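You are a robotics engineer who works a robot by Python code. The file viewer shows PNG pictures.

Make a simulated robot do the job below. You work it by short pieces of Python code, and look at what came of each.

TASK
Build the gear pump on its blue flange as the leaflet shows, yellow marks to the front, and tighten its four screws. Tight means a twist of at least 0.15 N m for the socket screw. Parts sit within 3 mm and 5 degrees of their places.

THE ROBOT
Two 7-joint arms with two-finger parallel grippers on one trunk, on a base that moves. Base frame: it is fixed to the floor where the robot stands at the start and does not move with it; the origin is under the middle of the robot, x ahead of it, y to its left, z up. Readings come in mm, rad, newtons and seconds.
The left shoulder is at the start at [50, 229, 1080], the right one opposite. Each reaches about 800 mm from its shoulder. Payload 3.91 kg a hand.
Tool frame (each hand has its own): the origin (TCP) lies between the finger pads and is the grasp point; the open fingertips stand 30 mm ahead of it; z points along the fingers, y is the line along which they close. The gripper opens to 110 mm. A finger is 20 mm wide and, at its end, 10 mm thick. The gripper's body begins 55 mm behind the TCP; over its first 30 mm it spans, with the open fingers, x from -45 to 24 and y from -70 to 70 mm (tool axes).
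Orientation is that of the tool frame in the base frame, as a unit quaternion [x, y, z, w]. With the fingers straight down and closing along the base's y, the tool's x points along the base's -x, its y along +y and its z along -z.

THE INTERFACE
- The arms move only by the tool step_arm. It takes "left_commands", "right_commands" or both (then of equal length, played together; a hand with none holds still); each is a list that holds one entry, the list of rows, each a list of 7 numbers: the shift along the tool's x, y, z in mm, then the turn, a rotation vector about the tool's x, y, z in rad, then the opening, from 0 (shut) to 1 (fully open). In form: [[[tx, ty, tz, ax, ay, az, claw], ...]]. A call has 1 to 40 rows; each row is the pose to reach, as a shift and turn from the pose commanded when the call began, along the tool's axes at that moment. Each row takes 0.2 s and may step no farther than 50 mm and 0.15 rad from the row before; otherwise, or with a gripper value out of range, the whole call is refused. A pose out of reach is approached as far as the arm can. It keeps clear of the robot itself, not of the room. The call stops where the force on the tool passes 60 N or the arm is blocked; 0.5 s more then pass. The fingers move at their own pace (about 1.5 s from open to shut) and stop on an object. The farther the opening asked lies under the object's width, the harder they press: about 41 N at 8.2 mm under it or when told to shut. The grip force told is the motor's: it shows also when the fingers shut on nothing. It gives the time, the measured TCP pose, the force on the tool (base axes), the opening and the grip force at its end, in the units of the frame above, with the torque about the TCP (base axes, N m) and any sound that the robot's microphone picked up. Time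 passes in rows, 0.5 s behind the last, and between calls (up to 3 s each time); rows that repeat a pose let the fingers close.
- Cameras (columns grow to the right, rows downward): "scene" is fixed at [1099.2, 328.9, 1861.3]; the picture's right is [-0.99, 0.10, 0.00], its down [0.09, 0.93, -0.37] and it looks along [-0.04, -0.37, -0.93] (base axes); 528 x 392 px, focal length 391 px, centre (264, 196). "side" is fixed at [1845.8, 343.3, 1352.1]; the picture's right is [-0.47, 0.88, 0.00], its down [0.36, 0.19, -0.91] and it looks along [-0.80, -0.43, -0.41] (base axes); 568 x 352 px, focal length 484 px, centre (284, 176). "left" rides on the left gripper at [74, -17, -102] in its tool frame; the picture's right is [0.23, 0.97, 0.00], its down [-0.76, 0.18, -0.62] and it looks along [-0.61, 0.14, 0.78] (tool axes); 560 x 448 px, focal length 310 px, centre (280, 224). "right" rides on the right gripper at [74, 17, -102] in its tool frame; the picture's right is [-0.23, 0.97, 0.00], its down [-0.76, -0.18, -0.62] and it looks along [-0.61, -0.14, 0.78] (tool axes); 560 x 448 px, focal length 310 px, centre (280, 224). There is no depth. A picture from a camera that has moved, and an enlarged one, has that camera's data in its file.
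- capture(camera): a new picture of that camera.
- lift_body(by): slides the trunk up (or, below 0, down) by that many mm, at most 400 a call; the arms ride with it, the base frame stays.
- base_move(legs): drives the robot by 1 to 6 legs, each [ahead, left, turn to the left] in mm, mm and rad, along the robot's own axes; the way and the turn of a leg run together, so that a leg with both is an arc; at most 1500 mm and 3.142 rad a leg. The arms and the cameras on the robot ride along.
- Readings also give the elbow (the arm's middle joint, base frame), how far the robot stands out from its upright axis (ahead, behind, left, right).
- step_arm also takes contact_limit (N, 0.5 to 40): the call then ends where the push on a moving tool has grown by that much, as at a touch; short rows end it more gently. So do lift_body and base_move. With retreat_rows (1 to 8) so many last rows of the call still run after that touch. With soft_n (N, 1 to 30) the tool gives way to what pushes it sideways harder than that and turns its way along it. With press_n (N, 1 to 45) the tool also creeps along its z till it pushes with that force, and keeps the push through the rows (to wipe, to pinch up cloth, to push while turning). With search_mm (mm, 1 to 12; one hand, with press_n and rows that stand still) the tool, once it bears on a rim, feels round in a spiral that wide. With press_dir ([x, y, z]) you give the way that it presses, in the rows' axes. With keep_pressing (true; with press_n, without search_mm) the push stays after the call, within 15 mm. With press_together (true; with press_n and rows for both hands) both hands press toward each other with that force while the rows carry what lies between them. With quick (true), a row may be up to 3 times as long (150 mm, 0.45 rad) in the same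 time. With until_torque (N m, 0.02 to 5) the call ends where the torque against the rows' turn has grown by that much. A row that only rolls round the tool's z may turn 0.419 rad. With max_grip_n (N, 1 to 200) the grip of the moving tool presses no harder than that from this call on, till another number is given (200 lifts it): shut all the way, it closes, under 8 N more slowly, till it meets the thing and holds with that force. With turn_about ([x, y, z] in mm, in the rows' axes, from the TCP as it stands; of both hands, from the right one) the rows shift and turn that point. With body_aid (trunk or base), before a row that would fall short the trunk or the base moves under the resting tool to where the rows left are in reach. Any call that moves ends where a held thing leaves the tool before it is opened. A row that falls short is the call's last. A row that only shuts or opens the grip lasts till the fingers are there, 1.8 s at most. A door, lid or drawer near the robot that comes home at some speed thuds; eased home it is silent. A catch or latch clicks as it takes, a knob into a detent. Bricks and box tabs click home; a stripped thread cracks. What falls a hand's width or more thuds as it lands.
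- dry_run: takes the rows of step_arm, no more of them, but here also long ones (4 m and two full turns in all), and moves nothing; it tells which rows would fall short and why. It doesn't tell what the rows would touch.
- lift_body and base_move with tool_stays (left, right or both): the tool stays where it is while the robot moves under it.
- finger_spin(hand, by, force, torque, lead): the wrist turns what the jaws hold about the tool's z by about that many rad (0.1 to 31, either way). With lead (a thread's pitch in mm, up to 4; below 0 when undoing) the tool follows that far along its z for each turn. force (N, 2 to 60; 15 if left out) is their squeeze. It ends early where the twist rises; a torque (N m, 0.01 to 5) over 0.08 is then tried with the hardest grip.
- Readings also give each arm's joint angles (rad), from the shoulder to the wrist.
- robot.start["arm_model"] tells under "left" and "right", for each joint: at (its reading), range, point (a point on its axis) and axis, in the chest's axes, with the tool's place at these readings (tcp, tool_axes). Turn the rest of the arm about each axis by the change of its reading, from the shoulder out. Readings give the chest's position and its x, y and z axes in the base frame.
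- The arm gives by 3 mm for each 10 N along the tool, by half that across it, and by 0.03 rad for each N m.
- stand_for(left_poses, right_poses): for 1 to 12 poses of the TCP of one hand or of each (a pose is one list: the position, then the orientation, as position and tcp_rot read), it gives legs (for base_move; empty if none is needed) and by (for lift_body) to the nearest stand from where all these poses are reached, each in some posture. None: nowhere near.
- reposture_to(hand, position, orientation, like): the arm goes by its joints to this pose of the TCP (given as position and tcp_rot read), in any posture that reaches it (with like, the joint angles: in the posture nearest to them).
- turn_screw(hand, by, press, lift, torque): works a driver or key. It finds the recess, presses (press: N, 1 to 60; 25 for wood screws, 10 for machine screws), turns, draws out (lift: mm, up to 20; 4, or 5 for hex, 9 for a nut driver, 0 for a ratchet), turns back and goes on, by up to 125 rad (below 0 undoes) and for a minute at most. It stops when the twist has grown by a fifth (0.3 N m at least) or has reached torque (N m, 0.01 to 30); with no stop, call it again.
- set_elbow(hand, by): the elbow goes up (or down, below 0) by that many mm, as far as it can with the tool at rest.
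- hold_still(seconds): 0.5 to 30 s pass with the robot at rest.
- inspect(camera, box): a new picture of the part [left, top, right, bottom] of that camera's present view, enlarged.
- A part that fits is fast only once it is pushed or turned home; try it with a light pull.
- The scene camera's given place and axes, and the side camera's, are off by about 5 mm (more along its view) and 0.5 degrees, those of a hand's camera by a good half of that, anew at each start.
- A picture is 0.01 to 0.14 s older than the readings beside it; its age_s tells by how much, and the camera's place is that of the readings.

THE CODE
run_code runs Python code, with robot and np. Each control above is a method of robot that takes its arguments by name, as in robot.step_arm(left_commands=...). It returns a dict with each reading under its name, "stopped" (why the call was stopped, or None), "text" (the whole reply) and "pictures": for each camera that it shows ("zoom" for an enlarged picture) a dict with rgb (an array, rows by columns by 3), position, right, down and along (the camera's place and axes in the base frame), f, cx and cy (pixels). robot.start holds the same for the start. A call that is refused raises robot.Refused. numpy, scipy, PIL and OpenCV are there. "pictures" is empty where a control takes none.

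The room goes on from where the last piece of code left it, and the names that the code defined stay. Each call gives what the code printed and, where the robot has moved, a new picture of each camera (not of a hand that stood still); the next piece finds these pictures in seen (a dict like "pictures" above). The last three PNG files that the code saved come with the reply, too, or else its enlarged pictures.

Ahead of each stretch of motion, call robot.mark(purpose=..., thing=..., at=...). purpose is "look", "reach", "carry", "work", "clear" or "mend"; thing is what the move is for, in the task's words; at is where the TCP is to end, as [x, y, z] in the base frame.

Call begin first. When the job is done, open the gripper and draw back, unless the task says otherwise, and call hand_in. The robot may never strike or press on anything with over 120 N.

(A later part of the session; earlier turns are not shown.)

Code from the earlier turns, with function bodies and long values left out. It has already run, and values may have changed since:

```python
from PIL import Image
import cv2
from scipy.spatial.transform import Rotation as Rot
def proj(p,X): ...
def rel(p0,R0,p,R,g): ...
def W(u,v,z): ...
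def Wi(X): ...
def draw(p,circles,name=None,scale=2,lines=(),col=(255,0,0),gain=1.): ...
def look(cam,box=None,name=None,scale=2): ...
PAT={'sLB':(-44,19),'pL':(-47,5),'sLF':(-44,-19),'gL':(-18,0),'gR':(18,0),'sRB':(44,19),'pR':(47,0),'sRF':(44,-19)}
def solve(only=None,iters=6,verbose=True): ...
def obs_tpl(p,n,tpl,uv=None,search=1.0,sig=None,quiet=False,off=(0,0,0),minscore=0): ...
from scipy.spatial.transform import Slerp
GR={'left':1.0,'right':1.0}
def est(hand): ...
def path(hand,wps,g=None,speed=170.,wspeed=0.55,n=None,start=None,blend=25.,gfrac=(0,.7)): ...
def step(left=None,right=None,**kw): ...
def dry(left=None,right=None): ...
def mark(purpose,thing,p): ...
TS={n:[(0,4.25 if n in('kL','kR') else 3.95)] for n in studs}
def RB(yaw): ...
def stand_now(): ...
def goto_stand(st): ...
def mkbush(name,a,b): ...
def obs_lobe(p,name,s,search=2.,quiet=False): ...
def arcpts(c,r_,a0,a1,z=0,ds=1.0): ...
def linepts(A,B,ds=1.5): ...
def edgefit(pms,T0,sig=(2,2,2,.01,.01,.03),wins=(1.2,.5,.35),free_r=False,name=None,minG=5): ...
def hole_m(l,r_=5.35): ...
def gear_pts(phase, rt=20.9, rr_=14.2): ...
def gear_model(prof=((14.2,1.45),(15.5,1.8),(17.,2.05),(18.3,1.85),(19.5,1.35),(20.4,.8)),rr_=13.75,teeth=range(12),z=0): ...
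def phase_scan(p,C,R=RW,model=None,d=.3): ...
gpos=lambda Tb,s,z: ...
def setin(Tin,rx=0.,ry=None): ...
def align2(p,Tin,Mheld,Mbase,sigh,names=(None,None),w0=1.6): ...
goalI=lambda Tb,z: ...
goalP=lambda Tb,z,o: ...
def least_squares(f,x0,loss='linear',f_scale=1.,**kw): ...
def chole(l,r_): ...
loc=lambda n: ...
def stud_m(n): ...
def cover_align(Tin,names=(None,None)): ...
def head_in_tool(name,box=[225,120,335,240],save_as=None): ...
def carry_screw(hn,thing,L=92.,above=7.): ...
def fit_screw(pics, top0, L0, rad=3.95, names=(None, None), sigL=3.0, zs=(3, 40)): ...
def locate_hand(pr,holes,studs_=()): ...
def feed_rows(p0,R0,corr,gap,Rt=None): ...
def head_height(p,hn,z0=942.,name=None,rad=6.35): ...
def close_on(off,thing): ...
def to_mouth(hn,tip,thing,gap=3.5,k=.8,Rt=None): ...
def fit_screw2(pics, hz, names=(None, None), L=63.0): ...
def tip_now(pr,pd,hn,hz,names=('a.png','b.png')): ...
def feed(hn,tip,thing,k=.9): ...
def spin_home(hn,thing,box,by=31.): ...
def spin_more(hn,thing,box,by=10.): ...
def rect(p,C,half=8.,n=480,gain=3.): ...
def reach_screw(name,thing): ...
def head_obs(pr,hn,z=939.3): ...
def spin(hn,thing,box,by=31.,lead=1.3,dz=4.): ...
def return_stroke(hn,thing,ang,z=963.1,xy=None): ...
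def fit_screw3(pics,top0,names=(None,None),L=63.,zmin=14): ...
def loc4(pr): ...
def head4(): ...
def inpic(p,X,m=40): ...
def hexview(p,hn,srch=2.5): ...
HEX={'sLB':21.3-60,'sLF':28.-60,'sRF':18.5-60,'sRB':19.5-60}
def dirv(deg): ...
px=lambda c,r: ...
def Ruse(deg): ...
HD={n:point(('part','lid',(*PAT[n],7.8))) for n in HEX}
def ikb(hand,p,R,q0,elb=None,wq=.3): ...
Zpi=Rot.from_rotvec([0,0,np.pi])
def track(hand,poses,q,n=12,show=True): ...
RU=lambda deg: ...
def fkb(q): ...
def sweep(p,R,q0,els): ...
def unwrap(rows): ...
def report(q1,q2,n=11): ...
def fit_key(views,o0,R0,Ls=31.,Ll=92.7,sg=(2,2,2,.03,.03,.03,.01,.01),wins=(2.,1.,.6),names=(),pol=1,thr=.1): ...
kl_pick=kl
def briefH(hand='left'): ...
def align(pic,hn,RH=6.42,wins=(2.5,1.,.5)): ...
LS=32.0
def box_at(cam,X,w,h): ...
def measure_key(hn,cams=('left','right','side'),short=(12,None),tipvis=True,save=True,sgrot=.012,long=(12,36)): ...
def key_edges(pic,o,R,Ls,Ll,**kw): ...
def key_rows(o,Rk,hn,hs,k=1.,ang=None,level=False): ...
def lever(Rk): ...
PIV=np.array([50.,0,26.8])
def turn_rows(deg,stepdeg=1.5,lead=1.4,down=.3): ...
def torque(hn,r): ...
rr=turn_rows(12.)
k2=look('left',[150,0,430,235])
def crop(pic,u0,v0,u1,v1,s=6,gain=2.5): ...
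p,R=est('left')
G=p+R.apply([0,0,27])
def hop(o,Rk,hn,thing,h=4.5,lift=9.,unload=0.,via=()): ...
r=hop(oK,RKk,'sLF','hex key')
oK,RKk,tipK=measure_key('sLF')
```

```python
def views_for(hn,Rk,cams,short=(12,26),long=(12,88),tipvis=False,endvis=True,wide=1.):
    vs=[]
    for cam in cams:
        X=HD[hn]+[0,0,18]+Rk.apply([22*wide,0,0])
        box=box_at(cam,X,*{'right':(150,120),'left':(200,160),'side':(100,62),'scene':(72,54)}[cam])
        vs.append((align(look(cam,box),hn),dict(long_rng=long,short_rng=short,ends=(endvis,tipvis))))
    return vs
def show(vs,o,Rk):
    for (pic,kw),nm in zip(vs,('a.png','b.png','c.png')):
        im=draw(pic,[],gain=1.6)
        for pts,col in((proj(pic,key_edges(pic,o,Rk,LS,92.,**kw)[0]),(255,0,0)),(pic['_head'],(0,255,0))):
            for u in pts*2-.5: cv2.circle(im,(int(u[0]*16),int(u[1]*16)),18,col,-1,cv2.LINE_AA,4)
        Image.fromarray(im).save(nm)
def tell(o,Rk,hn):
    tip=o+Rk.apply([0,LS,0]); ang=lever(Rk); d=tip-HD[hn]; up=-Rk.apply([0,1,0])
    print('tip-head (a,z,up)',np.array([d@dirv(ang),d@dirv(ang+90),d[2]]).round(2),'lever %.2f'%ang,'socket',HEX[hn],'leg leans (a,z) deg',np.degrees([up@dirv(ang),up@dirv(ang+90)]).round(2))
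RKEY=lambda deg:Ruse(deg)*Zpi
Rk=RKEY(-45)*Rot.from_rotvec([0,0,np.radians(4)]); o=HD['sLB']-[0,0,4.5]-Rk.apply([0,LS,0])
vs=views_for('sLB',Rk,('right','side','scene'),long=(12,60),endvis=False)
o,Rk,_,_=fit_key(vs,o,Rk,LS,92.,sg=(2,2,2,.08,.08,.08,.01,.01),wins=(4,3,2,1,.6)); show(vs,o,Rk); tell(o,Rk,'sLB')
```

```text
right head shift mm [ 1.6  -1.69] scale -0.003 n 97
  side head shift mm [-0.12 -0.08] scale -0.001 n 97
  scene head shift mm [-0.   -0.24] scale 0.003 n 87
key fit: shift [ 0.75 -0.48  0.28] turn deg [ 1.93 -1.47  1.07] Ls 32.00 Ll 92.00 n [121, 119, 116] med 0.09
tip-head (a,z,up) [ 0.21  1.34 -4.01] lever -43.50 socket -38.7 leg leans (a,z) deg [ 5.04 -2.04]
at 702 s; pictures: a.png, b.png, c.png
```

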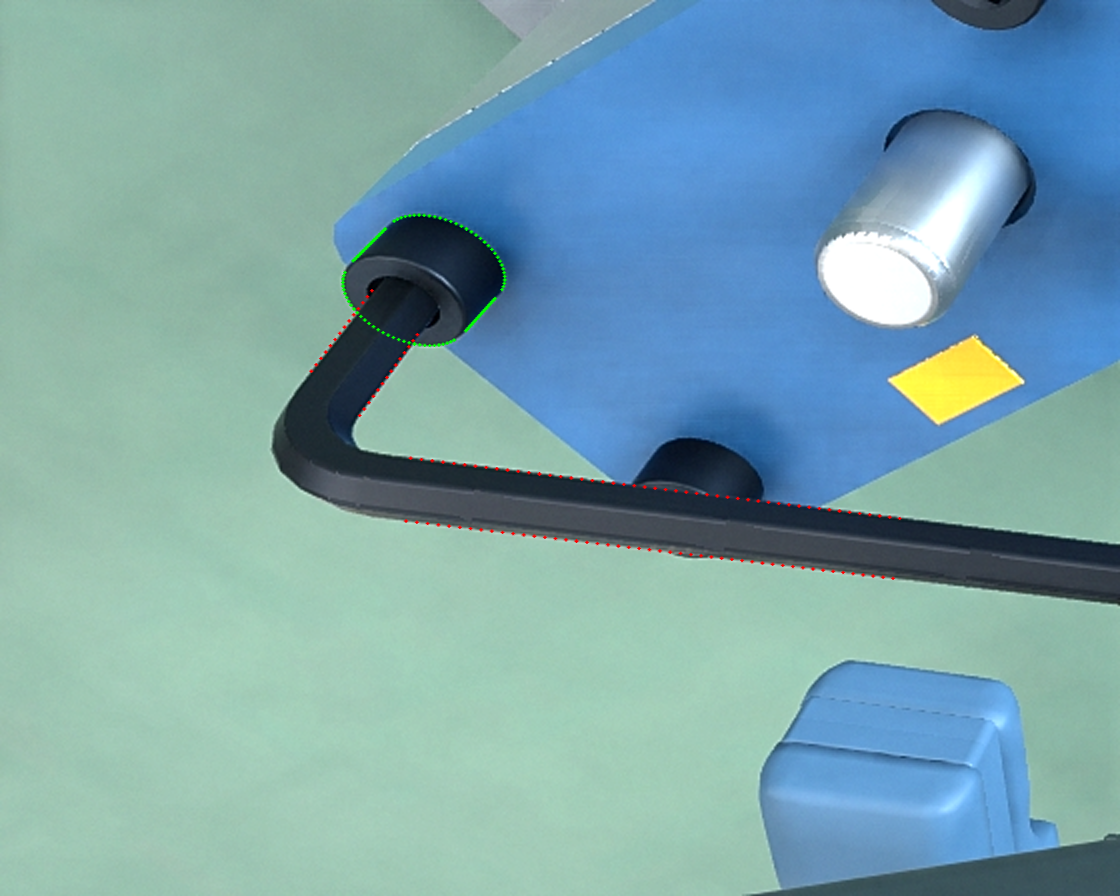

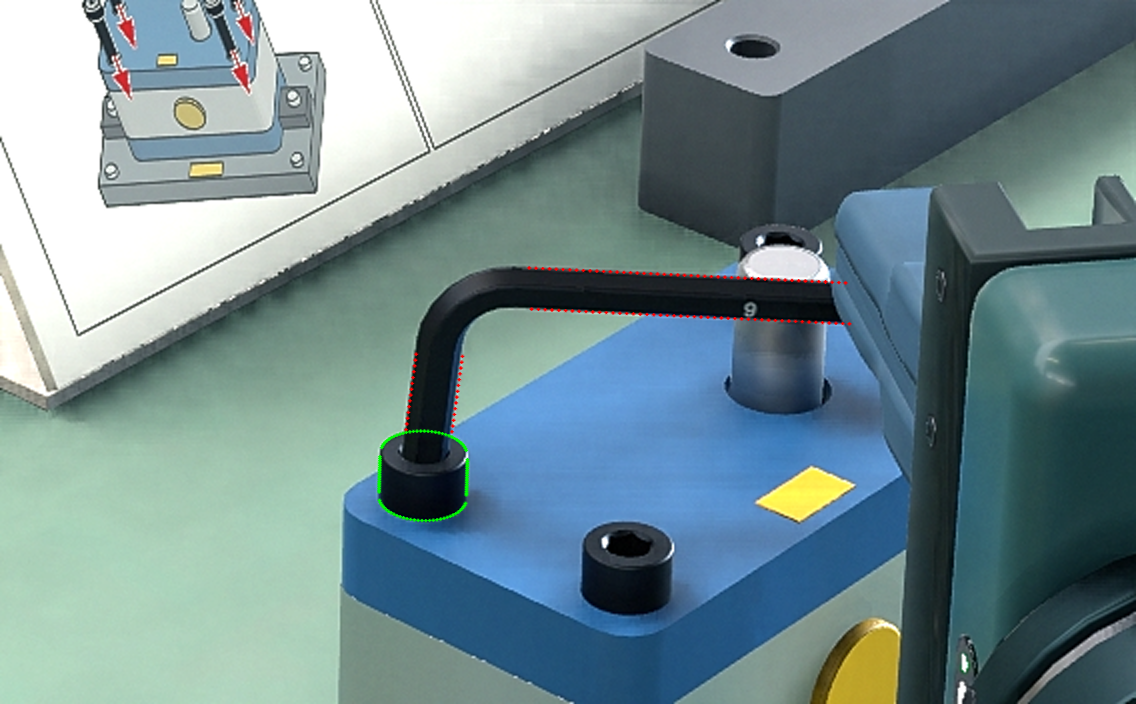

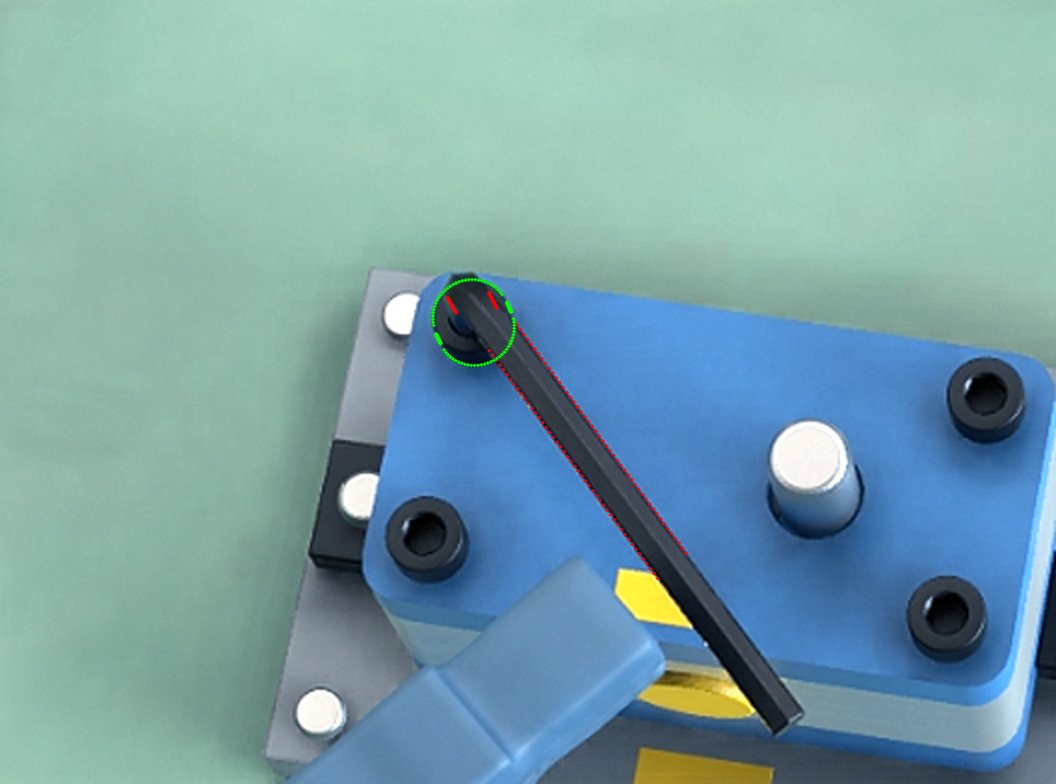

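```python
M=Rot.from_matrix(np.array([[-1,0,0],[0,0,1],[0,1,0]]).T.astype(float))
print(M.as_matrix())
Rk=RKEY(-43.5)*Rot.from_rotvec([0,0,np.radians(5.)]); o=HD['sLB']-[0,0,4.1]-.15*dirv(-43.5)-Rk.apply([0,LS,0])
CT=np.array([6.5,0,15.]); RG=Rk*M; PG=o-RG.apply(CT); print(Wi(o),Wi(PG))
pR,RR=est('right')
rrr=path('right',[(PG-RG.apply([0,0,42]),RG),(PG,RG)],g=26/110,speed=130,blend=16)
GR['left']=0.
LP=W(-125,-120,975); rl=path('left',[(LP,Ruse(-45))],g=26/110,speed=110)
print(len(rl),len(rrr))
if dry(left=rl,right=rrr):
    mark('mend','hex key',PG); r=step(left=rl,right=rrr); briefH()
kr=look('right',[205,70,375,220],'a.png'); kl=look('left',[150,20,330,164],'b.png'); kd=look('side',[280,180,380,250],'c.png')
```

```text
[[-1.  0.  0.]
 [ 0.  0.  1.]
 [ 0.  1.  0.]]
[-43.445  15.336 967.082] [-37.8     9.979 981.458]
8 14
dry: every row is in reach
t 704.9 stopped: None
left uvz [-125.86 -118.52  975.36] yaw -135.23 lean [40.68 40.35] w 25.5 grip 0.1 F [-0.7 -0.2  0. ] T [0.02, -0.01, 0.02] q [1.299, 1.342, -2.079, 2.361, -1.798, -0.496, 1.201]
right uvz [-37.38   9.47 982.66] yaw -133.65 lean [-3.74  3.22] w 25.6 grip 0.1 F [-0.  -0.2  0.4] T [0.0, 0.01, -0.02] q [1.497, 0.23, -1.426, 1.59, -1.696, 1.634, 0.744]
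  >> left joints allow a turn about the tool's z of: [4.189, -1.745]
  >> right joints allow a turn about the tool's z of: [2.269, -3.665]
tcp [-125.86 -118.52  975.36] lever -45.23 y leans (along a, along z) deg [-0.15  0.27] elbow [-473. -411. 1121.]
at 705 s; pictures: scene, right, left, side, a.png, b.png, c.png
```

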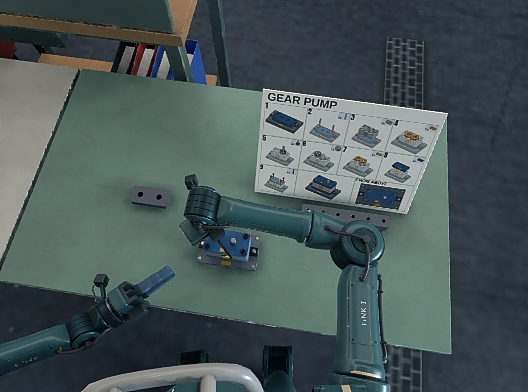

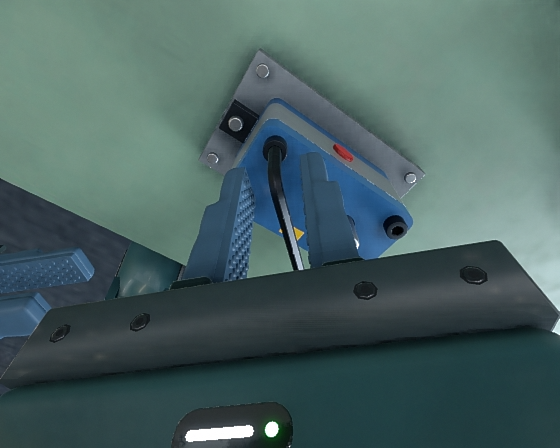

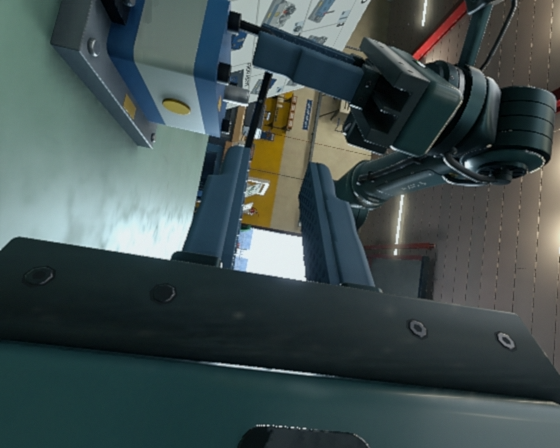

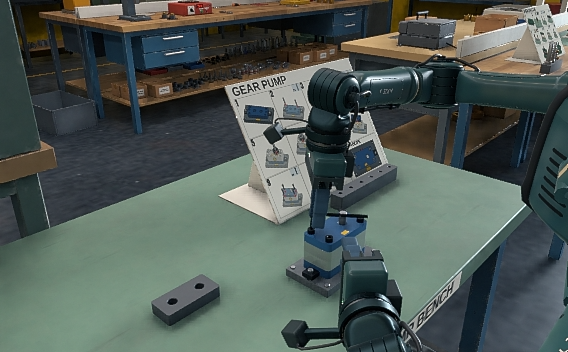

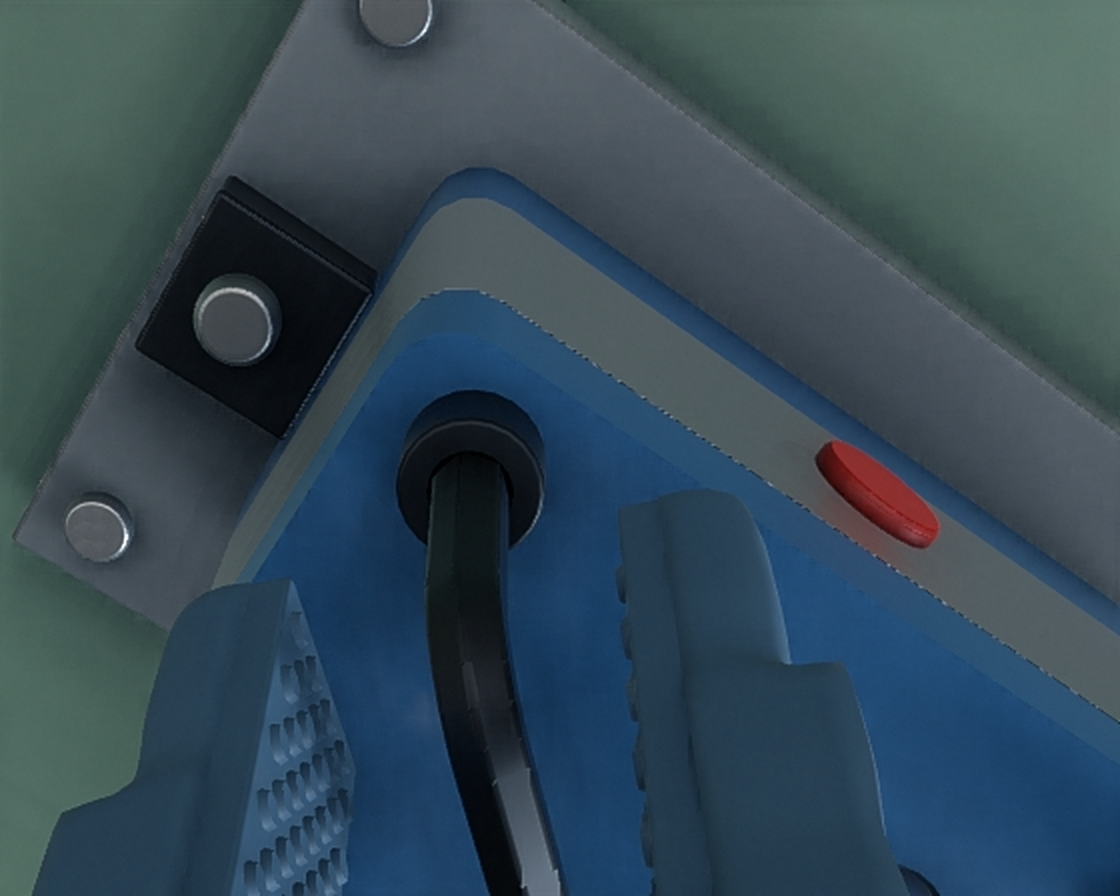

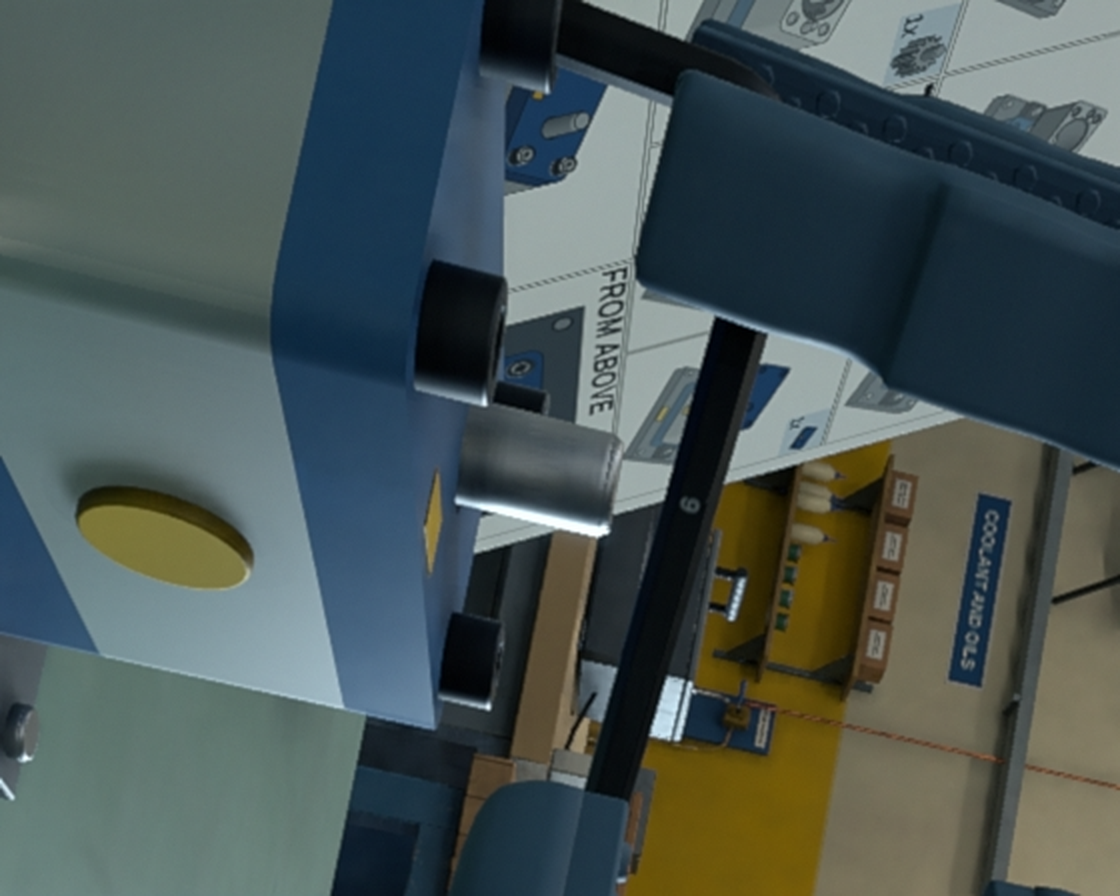

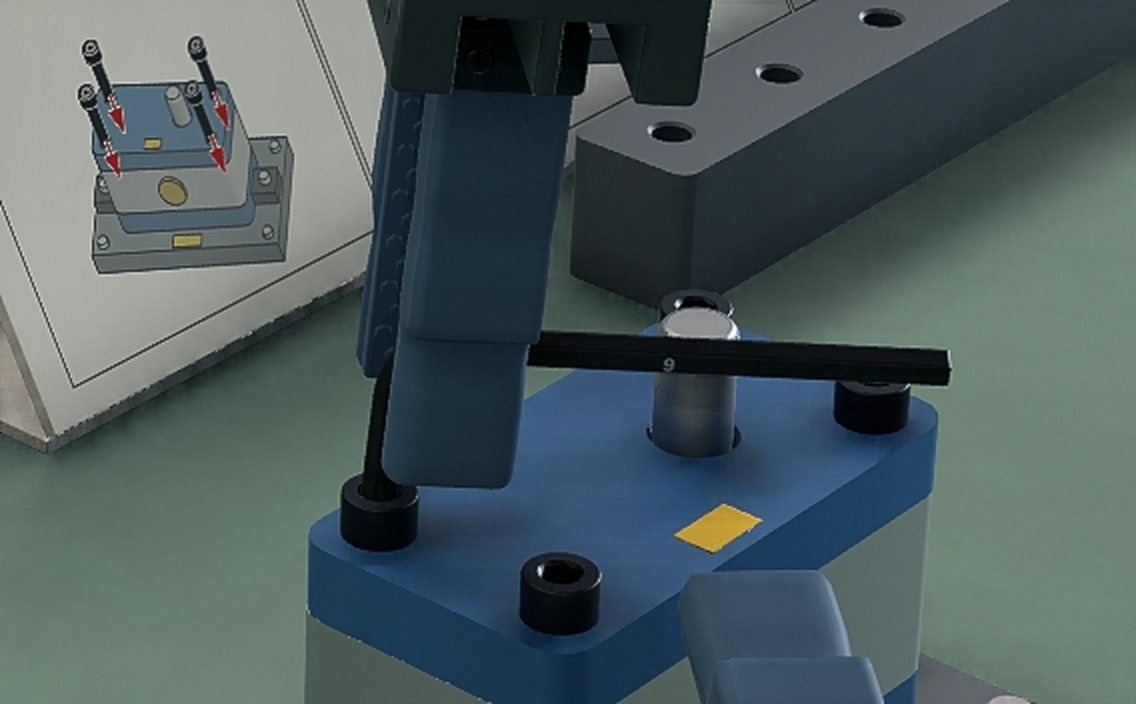

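```python
def loc_right(heads,studs):
    pic=look('right',[170,30,440,246])
    for n in studs: obs_tpl(pic,('free',n),TS[n],search=2.5,quiet=1)
    for n in heads: obs_tpl(pic,('part','lid',(*PAT[n],7.8)),[(0,6.35)],search=2.5,quiet=1)
    solve(only=[pic['shot']])
loc_right(['sRB'],['kL','kLB','kLF'])
p,R=est('right')
vr=(align(look('right',[205,110,375,280]),'sLB'),dict(long_rng=(14,70),short_rng=(10,24),ends=(False,False)))
vd=(align(look('side',[290,190,380,250]),'sLB'),dict(long_rng=(32,90),short_rng=None,ends=(True,False)))
o2,Rk2,_,_=fit_key([vr,vd],o,Rk,LS,92.,sg=(.7,.5,1,.03,.05,.03,.01,.3),wins=(2,1,.6)); show([vr,vd],o2,Rk2); tell(o2,Rk2,'sLB')
print('corner in tool',R.inv().apply(o2-p).round(2),'turn deg',np.degrees((R.inv()*Rk2*M).as_rotvec()).round(2))
```

```text
n 4 rms 1.35 worst [('right', ('kLF',), np.float64(2.4)), ('right', ('kLB',), np.float64(1.0)), ('right', ('lid', (44, 19, 7.8)), np.float64(0.8)), ('right', ('kL',), np.float64(0.3))]
  right head shift mm [-0.07 -0.05] scale -0.001 n 86
  side head shift mm [-0.09 -0.1 ] scale -0.002 n 92
key fit: shift [-0.45 -0.24 -0.01] turn deg [ 1.31 -0.16  0.17] Ls 32.00 Ll 91.83 n [119, 128] med 0.09
tip-head (a,z,up) [-0.67  0.72 -3.81] lever -43.34 socket -38.7 leg leans (a,z) deg [ 5.16 -1.32]
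corner in tool [ 7.18  0.52 16.63] turn deg [-1.6   0.24 -0.27]
at 705 s; pictures: a.png, b.png
```

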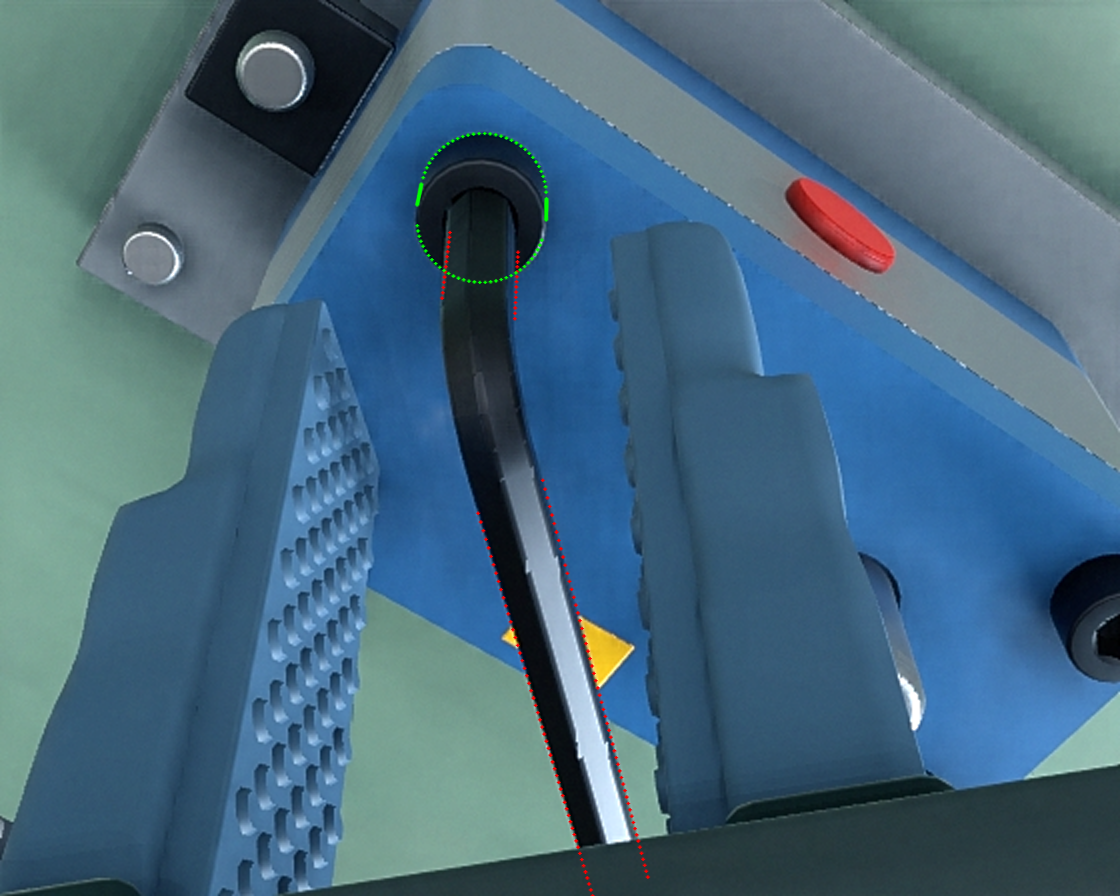

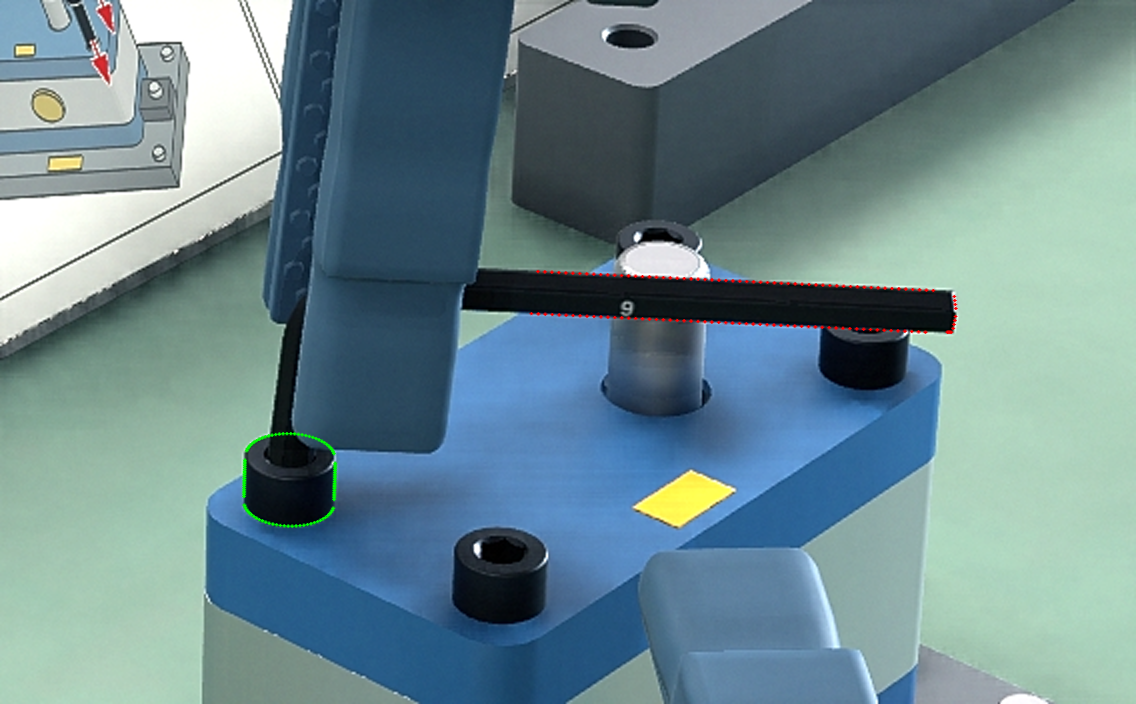

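```python
p,R=est('right'); d=np.array([.5,.8,1.4]); p1=p+R.apply(d)
tipT=np.array([6.7,0,47.2]); tipW=p1+R.apply(tipT); RU0=RKEY(-43.5)*M
sl=Slerp([0,1],Rot.concatenate([R,RU0]))
rows=[[*map(float,d),0,0,0,GR['right']],[*map(float,d),0,0,0,0.]]+[rel(p,R,tipW-sl(t).apply(tipT),sl(t),0.) for t in(.3,.7,1.)]
print(np.round(rows,3))
mark('mend','hex key',tipW-RU0.apply(tipT)); r=step(right=rows,max_grip_n=200)
loc_right(['sRB'],['kL','kLB','kLF'])
KR=(np.array([6.7,0,15.2]),M.inv())
def measure_r(hn,tipvis=True,cams=('right','side','left'),sgrot=.012,save=True,sgp=1.5):
    p,R=est('right'); o=p+R.apply(KR[0]); Rk=R*KR[1]; vs=[]
    for cam in cams:
        if cam=='right': vs.append((align(look('right',[225,105,335,193]),hn),dict(long_rng=None,short_rng=(17,31 if tipvis else 25),ends=(False,tipvis))))
        if cam=='side': vs.append((align(look('side',box_at('side',HD[hn]+[0,0,18]+Rk.apply([40,0,0]),90,56)),hn),dict(long_rng=(26,90),short_rng=(22,31) if tipvis else (21,26),ends=(True,tipvis))))
        if cam=='left': vs.append((align(look('left',box_at('left',HD[hn]+[0,0,18]+Rk.apply([22,0,0]),130,104)),hn),dict(long_rng=(24,55),short_rng=(18,31 if tipvis else 26),ends=(False,tipvis))))
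    o,Rk,_,_=fit_key(vs,o,Rk,LS,91.8,sg=(sgp,sgp,sgp,sgrot/2,sgrot,sgrot,.01,.01),wins=(2.,1.,.5))
    if save: show(vs,o,Rk)
    tell(o,Rk,hn); print('corner in tool',R.inv().apply(o-p).round(2),'turn deg',np.degrees((R.inv()*Rk*M).as_rotvec()).round(2))
    return o,Rk
o,Rk=measure_r('sLB',tipvis=False,cams=('right','side'))
```

```text
[[ 0.5    0.8    1.4    0.     0.     0.     0.236]
 [ 0.5    0.8    1.4    0.     0.     0.     0.   ]
 [ 1.72   0.73   1.243 -0.002 -0.026 -0.001  0.   ]
 [ 3.353  0.636  1.083 -0.004 -0.06  -0.001  0.   ]
 [ 4.58   0.564  0.999 -0.005 -0.086 -0.002  0.   ]]
t 706.8 stopped: None
right uvz [-41.57  13.65 982.27] yaw -133.59 lean [0.35 0.38] w 5.3 grip 41.1 F [ 1.2  0.  -0.2] T [-0.03, 0.0, -0.03] q [1.511, 0.171, -1.436, 1.48, -1.648, 1.695, 0.7]
  >> right joints allow a turn about the tool's z of: [2.269, -3.665]
n 4 rms 2.16 worst [('right', ('kL',), np.float64(3.9)), ('right', ('kLF',), np.float64(1.4)), ('right', ('kLB',), np.float64(1.1)), ('right', ('lid', (44, 19, 7.8)), np.float64(0.4))]
  right head shift mm [0. 0.] scale -0.001 n 80
  side head shift mm [-0.13 -0.13] scale -0.002 n 98
key fit: shift [ 0.76 -0.84 -1.14] turn deg [ 0.37 -1.28  0.  ] Ls 32.00 Ll 91.80 n [13, 148] med 0.12
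tip-head (a,z,up) [-0.49 -0.65 -2.69] lever -42.24 socket -38.7 leg leans (a,z) deg [-0.03 -0.83]
corner in tool [ 5.94 -1.14 14.36] turn deg [-0.37  0.   -1.28]
at 707 s; pictures: scene, right, side, a.png, b.png
```

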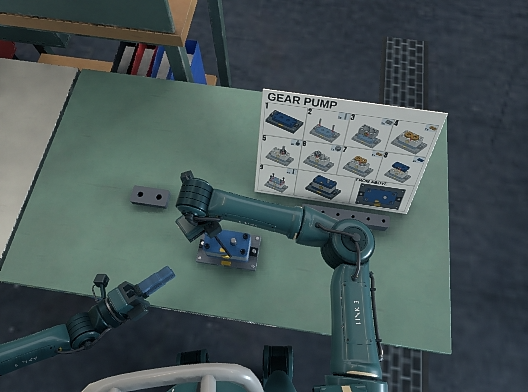

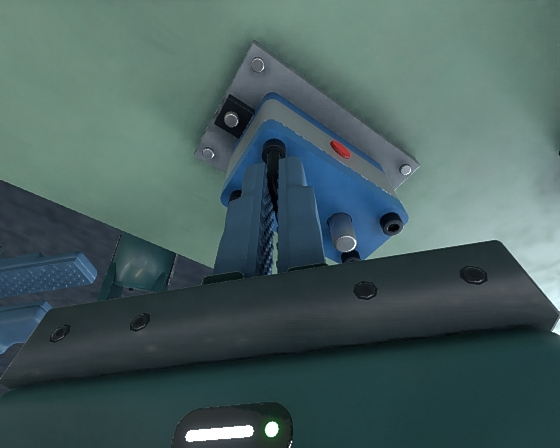

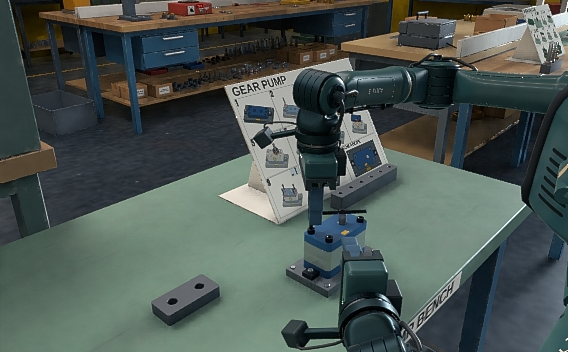

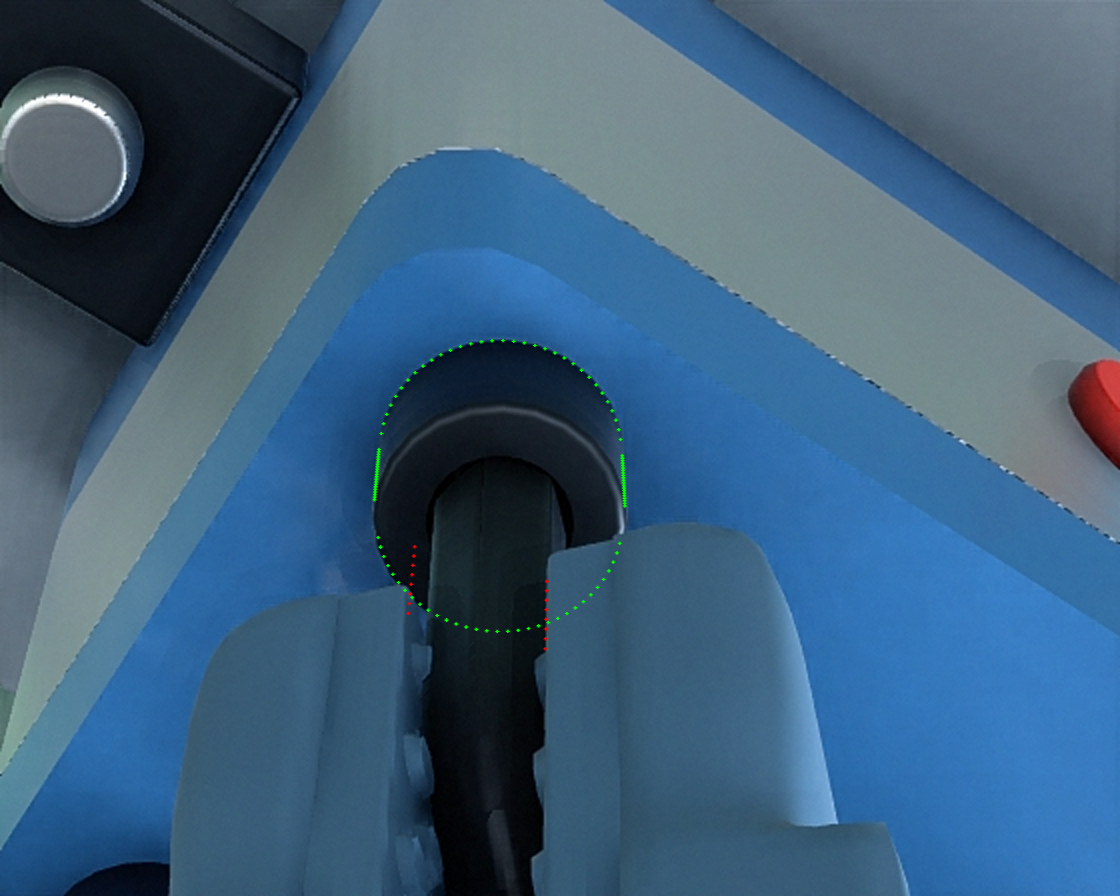

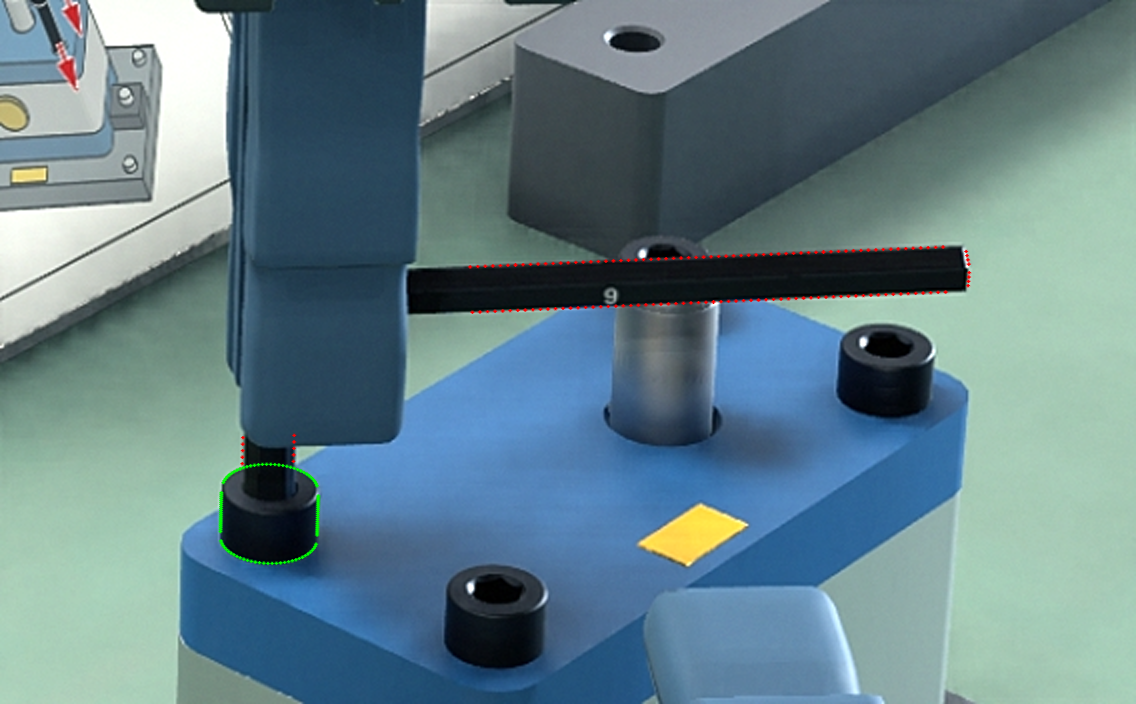

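```python
PIVR=np.array([6.3,0,0])
def twist(thing,deg=21.,stepdeg=1.5,down=0.,T=0.3):
    p,R=est('right'); n=int(round(deg/stepdeg)); rows=[]
    for i in range(1,n+1):
        a=np.radians(deg*i/n); t=PIVR-Rot.from_rotvec([0,0,a]).apply(PIVR)+[0,0,down*min(1,i/2)]
        rows.append([*map(float,t),0,0,float(a),0.])
    mark('work',thing,p+R.apply(rows[-1][:3])); r=step(right=rows,until_torque=T); p2,R2=est('right')
    print('hand turned %.1f deg'%np.degrees((R.inv()*R2).as_rotvec()[2])); return r
r=twist('screw 1',down=.9)
def lever_seen(hn,name='c.png'):
    p,R=est('right'); o=p+R.apply(KR[0]); Rk=R*KR[1]
    vs=[(align(look('side',box_at('side',HD[hn]+[0,0,18]+Rk.apply([40,0,0]),90,56)),hn),dict(long_rng=(26,90),short_rng=(21,26),ends=(True,False))),
        (look('scene',box_at('scene',o+Rk.apply([50,0,0]),72,54)),dict(long_rng=(50,90),short_rng=None,ends=(True,False)))]
    vs[1][0]['_head']=np.zeros((0,2))
    o,Rk,_,_=fit_key(vs,o,Rk,LS,91.8,sg=(.5,1,.3,.01,.15,.02,.01,.01),wins=(6,3,1.5,.7)); show(vs,o,Rk); tell(o,Rk,hn)
    print('turn in tool deg',np.degrees((R.inv()*Rk*M).as_rotvec()).round(2)); return o,Rk
o,Rk=lever_seen('sLB')
```

```text
t 708.5 stopped: stopped in row 7 (right hand): the torque grew by the amount asked; the commanded pose is now the measured one
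right uvz [-41.43  13.32 981.11] yaw -140.49 lean [-0.05  0.23] w 5.4 grip 41.3 F [-1.3 -0.5 -0.1] T [0.03, -0.1, 0.13] q [1.504, 0.175, -1.433, 1.485, -1.651, 1.689, 0.82]
  >> right joints allow a turn about the tool's z of: [2.269, -3.84]
  >> stopped in row 7 (right hand): the torque grew by the amount asked; the commanded pose is now the measured one
hand turned 7.0 deg
  side head shift mm [-0.13 -0.07] scale -0.001 n 101
key fit: shift [ 0.72 -0.87 -0.32] turn deg [ 0.01 -0.92 -0.65] Ls 32.00 Ll 91.80 n [144, 89] med 0.08
tip-head (a,z,up) [-0.32  0.37 -4.49] lever -49.57 socket -38.7 leg leans (a,z) deg [-0.44 -0.11]
turn in tool deg [-0.01 -0.65 -0.92]
at 708 s; pictures: scene, right, side, a.png, b.png
```

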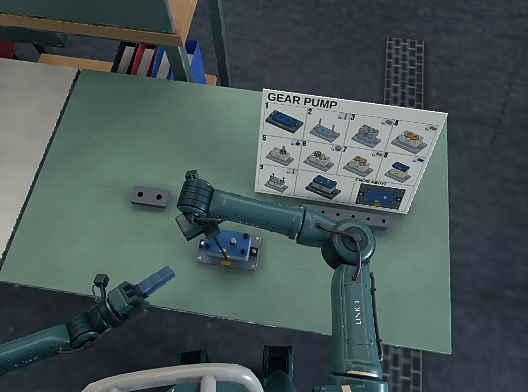

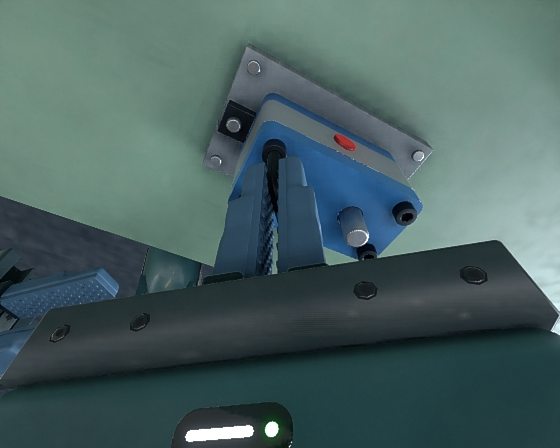

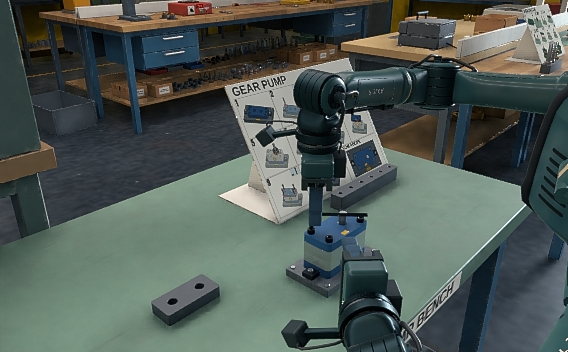

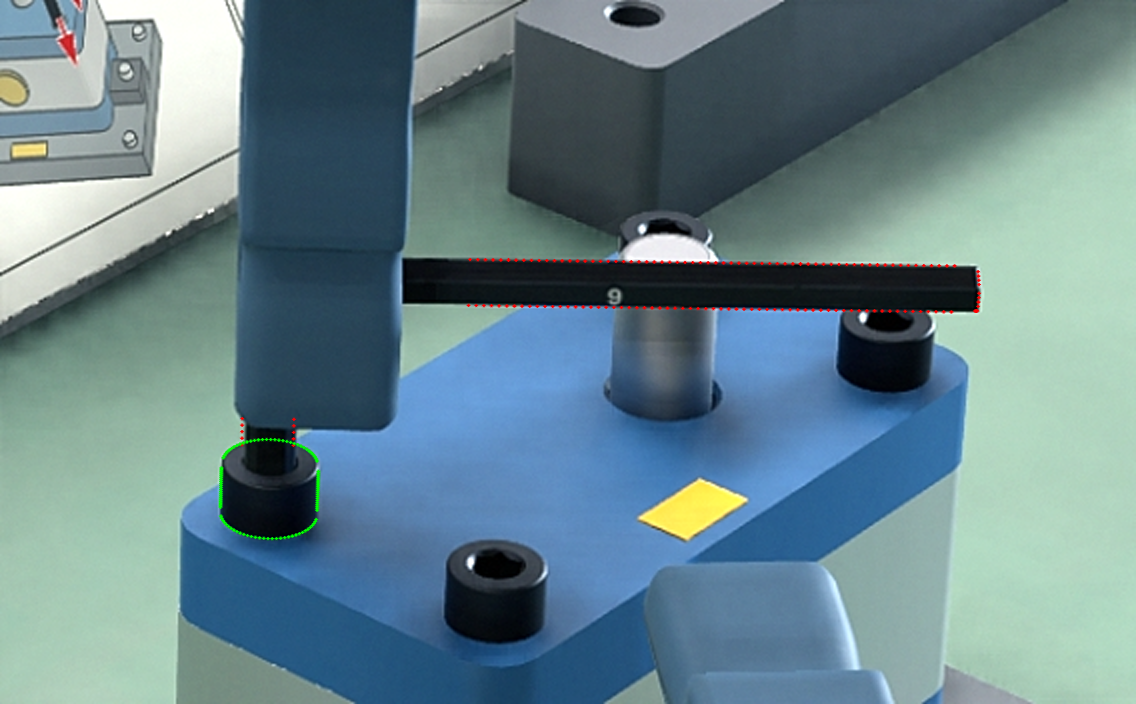

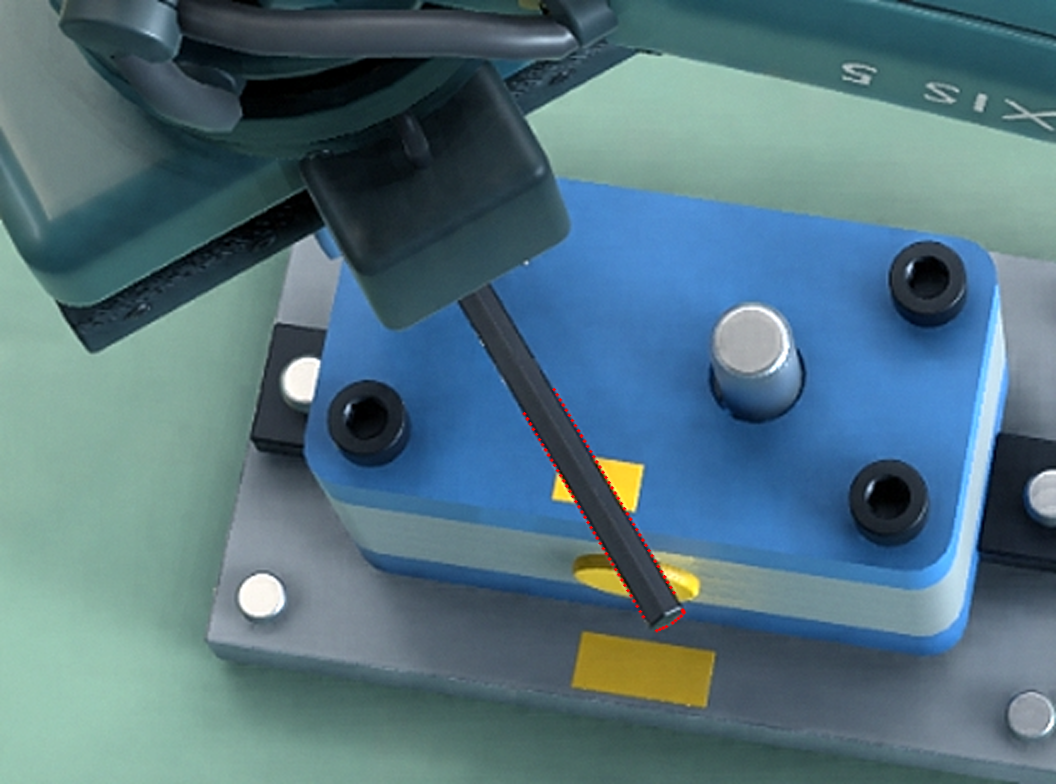

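```python
def head_ray(hn,name=None):
    raw=look('right',[225,105,335,193]); q=align(raw,hn); u=proj(q,HD[hn]-[0,0,3.]); p,R=est('right')
    d=raw['along']+raw['right']*(u[0]-raw['cx'])/raw['f']+raw['down']*(u[1]-raw['cy'])/raw['f']
    return R.inv().apply(raw['position']-p),R.inv().apply(d),q
c_,d_,_=head_ray('sLB')
for zt in(45.,45.5,46.): print('head mid at tool z',zt,(c_+d_*(zt-c_[2])/d_[2]).round(2))
TIPR=np.array([6.2,0,46.6])
def hop_r(hn,thing,h=4.,back=4.,via=()):
    p,R=est('right'); Rb=R*Rot.from_rotvec([0,0,-np.radians(back)]); pb=p+R.apply(PIVR)-Rb.apply(PIVR)
    rows=[rel(p,R,pb,Rb,0.)]+[rel(p,R,pb+[0,0,z],Rb,0.) for z in(2.,5.5)]
    Rt=RKEY(HEX[hn])*M; tgt=HD[hn]+[0,0,h]-Rt.apply(TIPR); s=pb+[0,0,5.5]; up=pb+[0,0,10.5]
    for w in path('right',[(up,Rb),*via,(tgt+[0,0,2.5],Rt),(tgt,Rt)],speed=26,wspeed=.4,blend=3,start=(s,Rb)):
        rows.append(rel(p,R,s+Rb.apply(w[:3]),Rb*Rot.from_rotvec(w[3:6]),0.))
    print(len(rows))
    if dry(right=rows):
        mark('carry',thing,tgt); return step(right=rows,contact_limit=10)
r=hop_r('sLF','hex key')
kr=look('right',[205,70,375,220],'a.png'); kd=look('side',[290,190,380,260],'b.png'); kl=look('left',[170,10,330,138],'c.png')
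```

```text
right head shift mm [ 0.43 -1.06] scale -0.001 n 80
head mid at tool z 45.0 [ 6.04  0.07 45.  ]
head mid at tool z 45.5 [ 5.81  0.01 45.5 ]
head mid at tool z 46.0 [ 5.57 -0.06 46.  ]
14
dry: every row is in reach
t 711.8 stopped: None
right uvz [-39.73 -24.38 988.42] yaw -122.01 lean [-0.18  0.18] w 5.3 grip 41.1 F [ 0.3 -0.   0.5] T [-0.01, 0.01, 0.02] q [1.513, 0.187, -1.428, 1.623, -1.625, 1.703, 0.625]
  >> right joints allow a turn about the tool's z of: [2.443, -3.491]
at 712 s; pictures: scene, right, side, a.png, b.png, c.png
```

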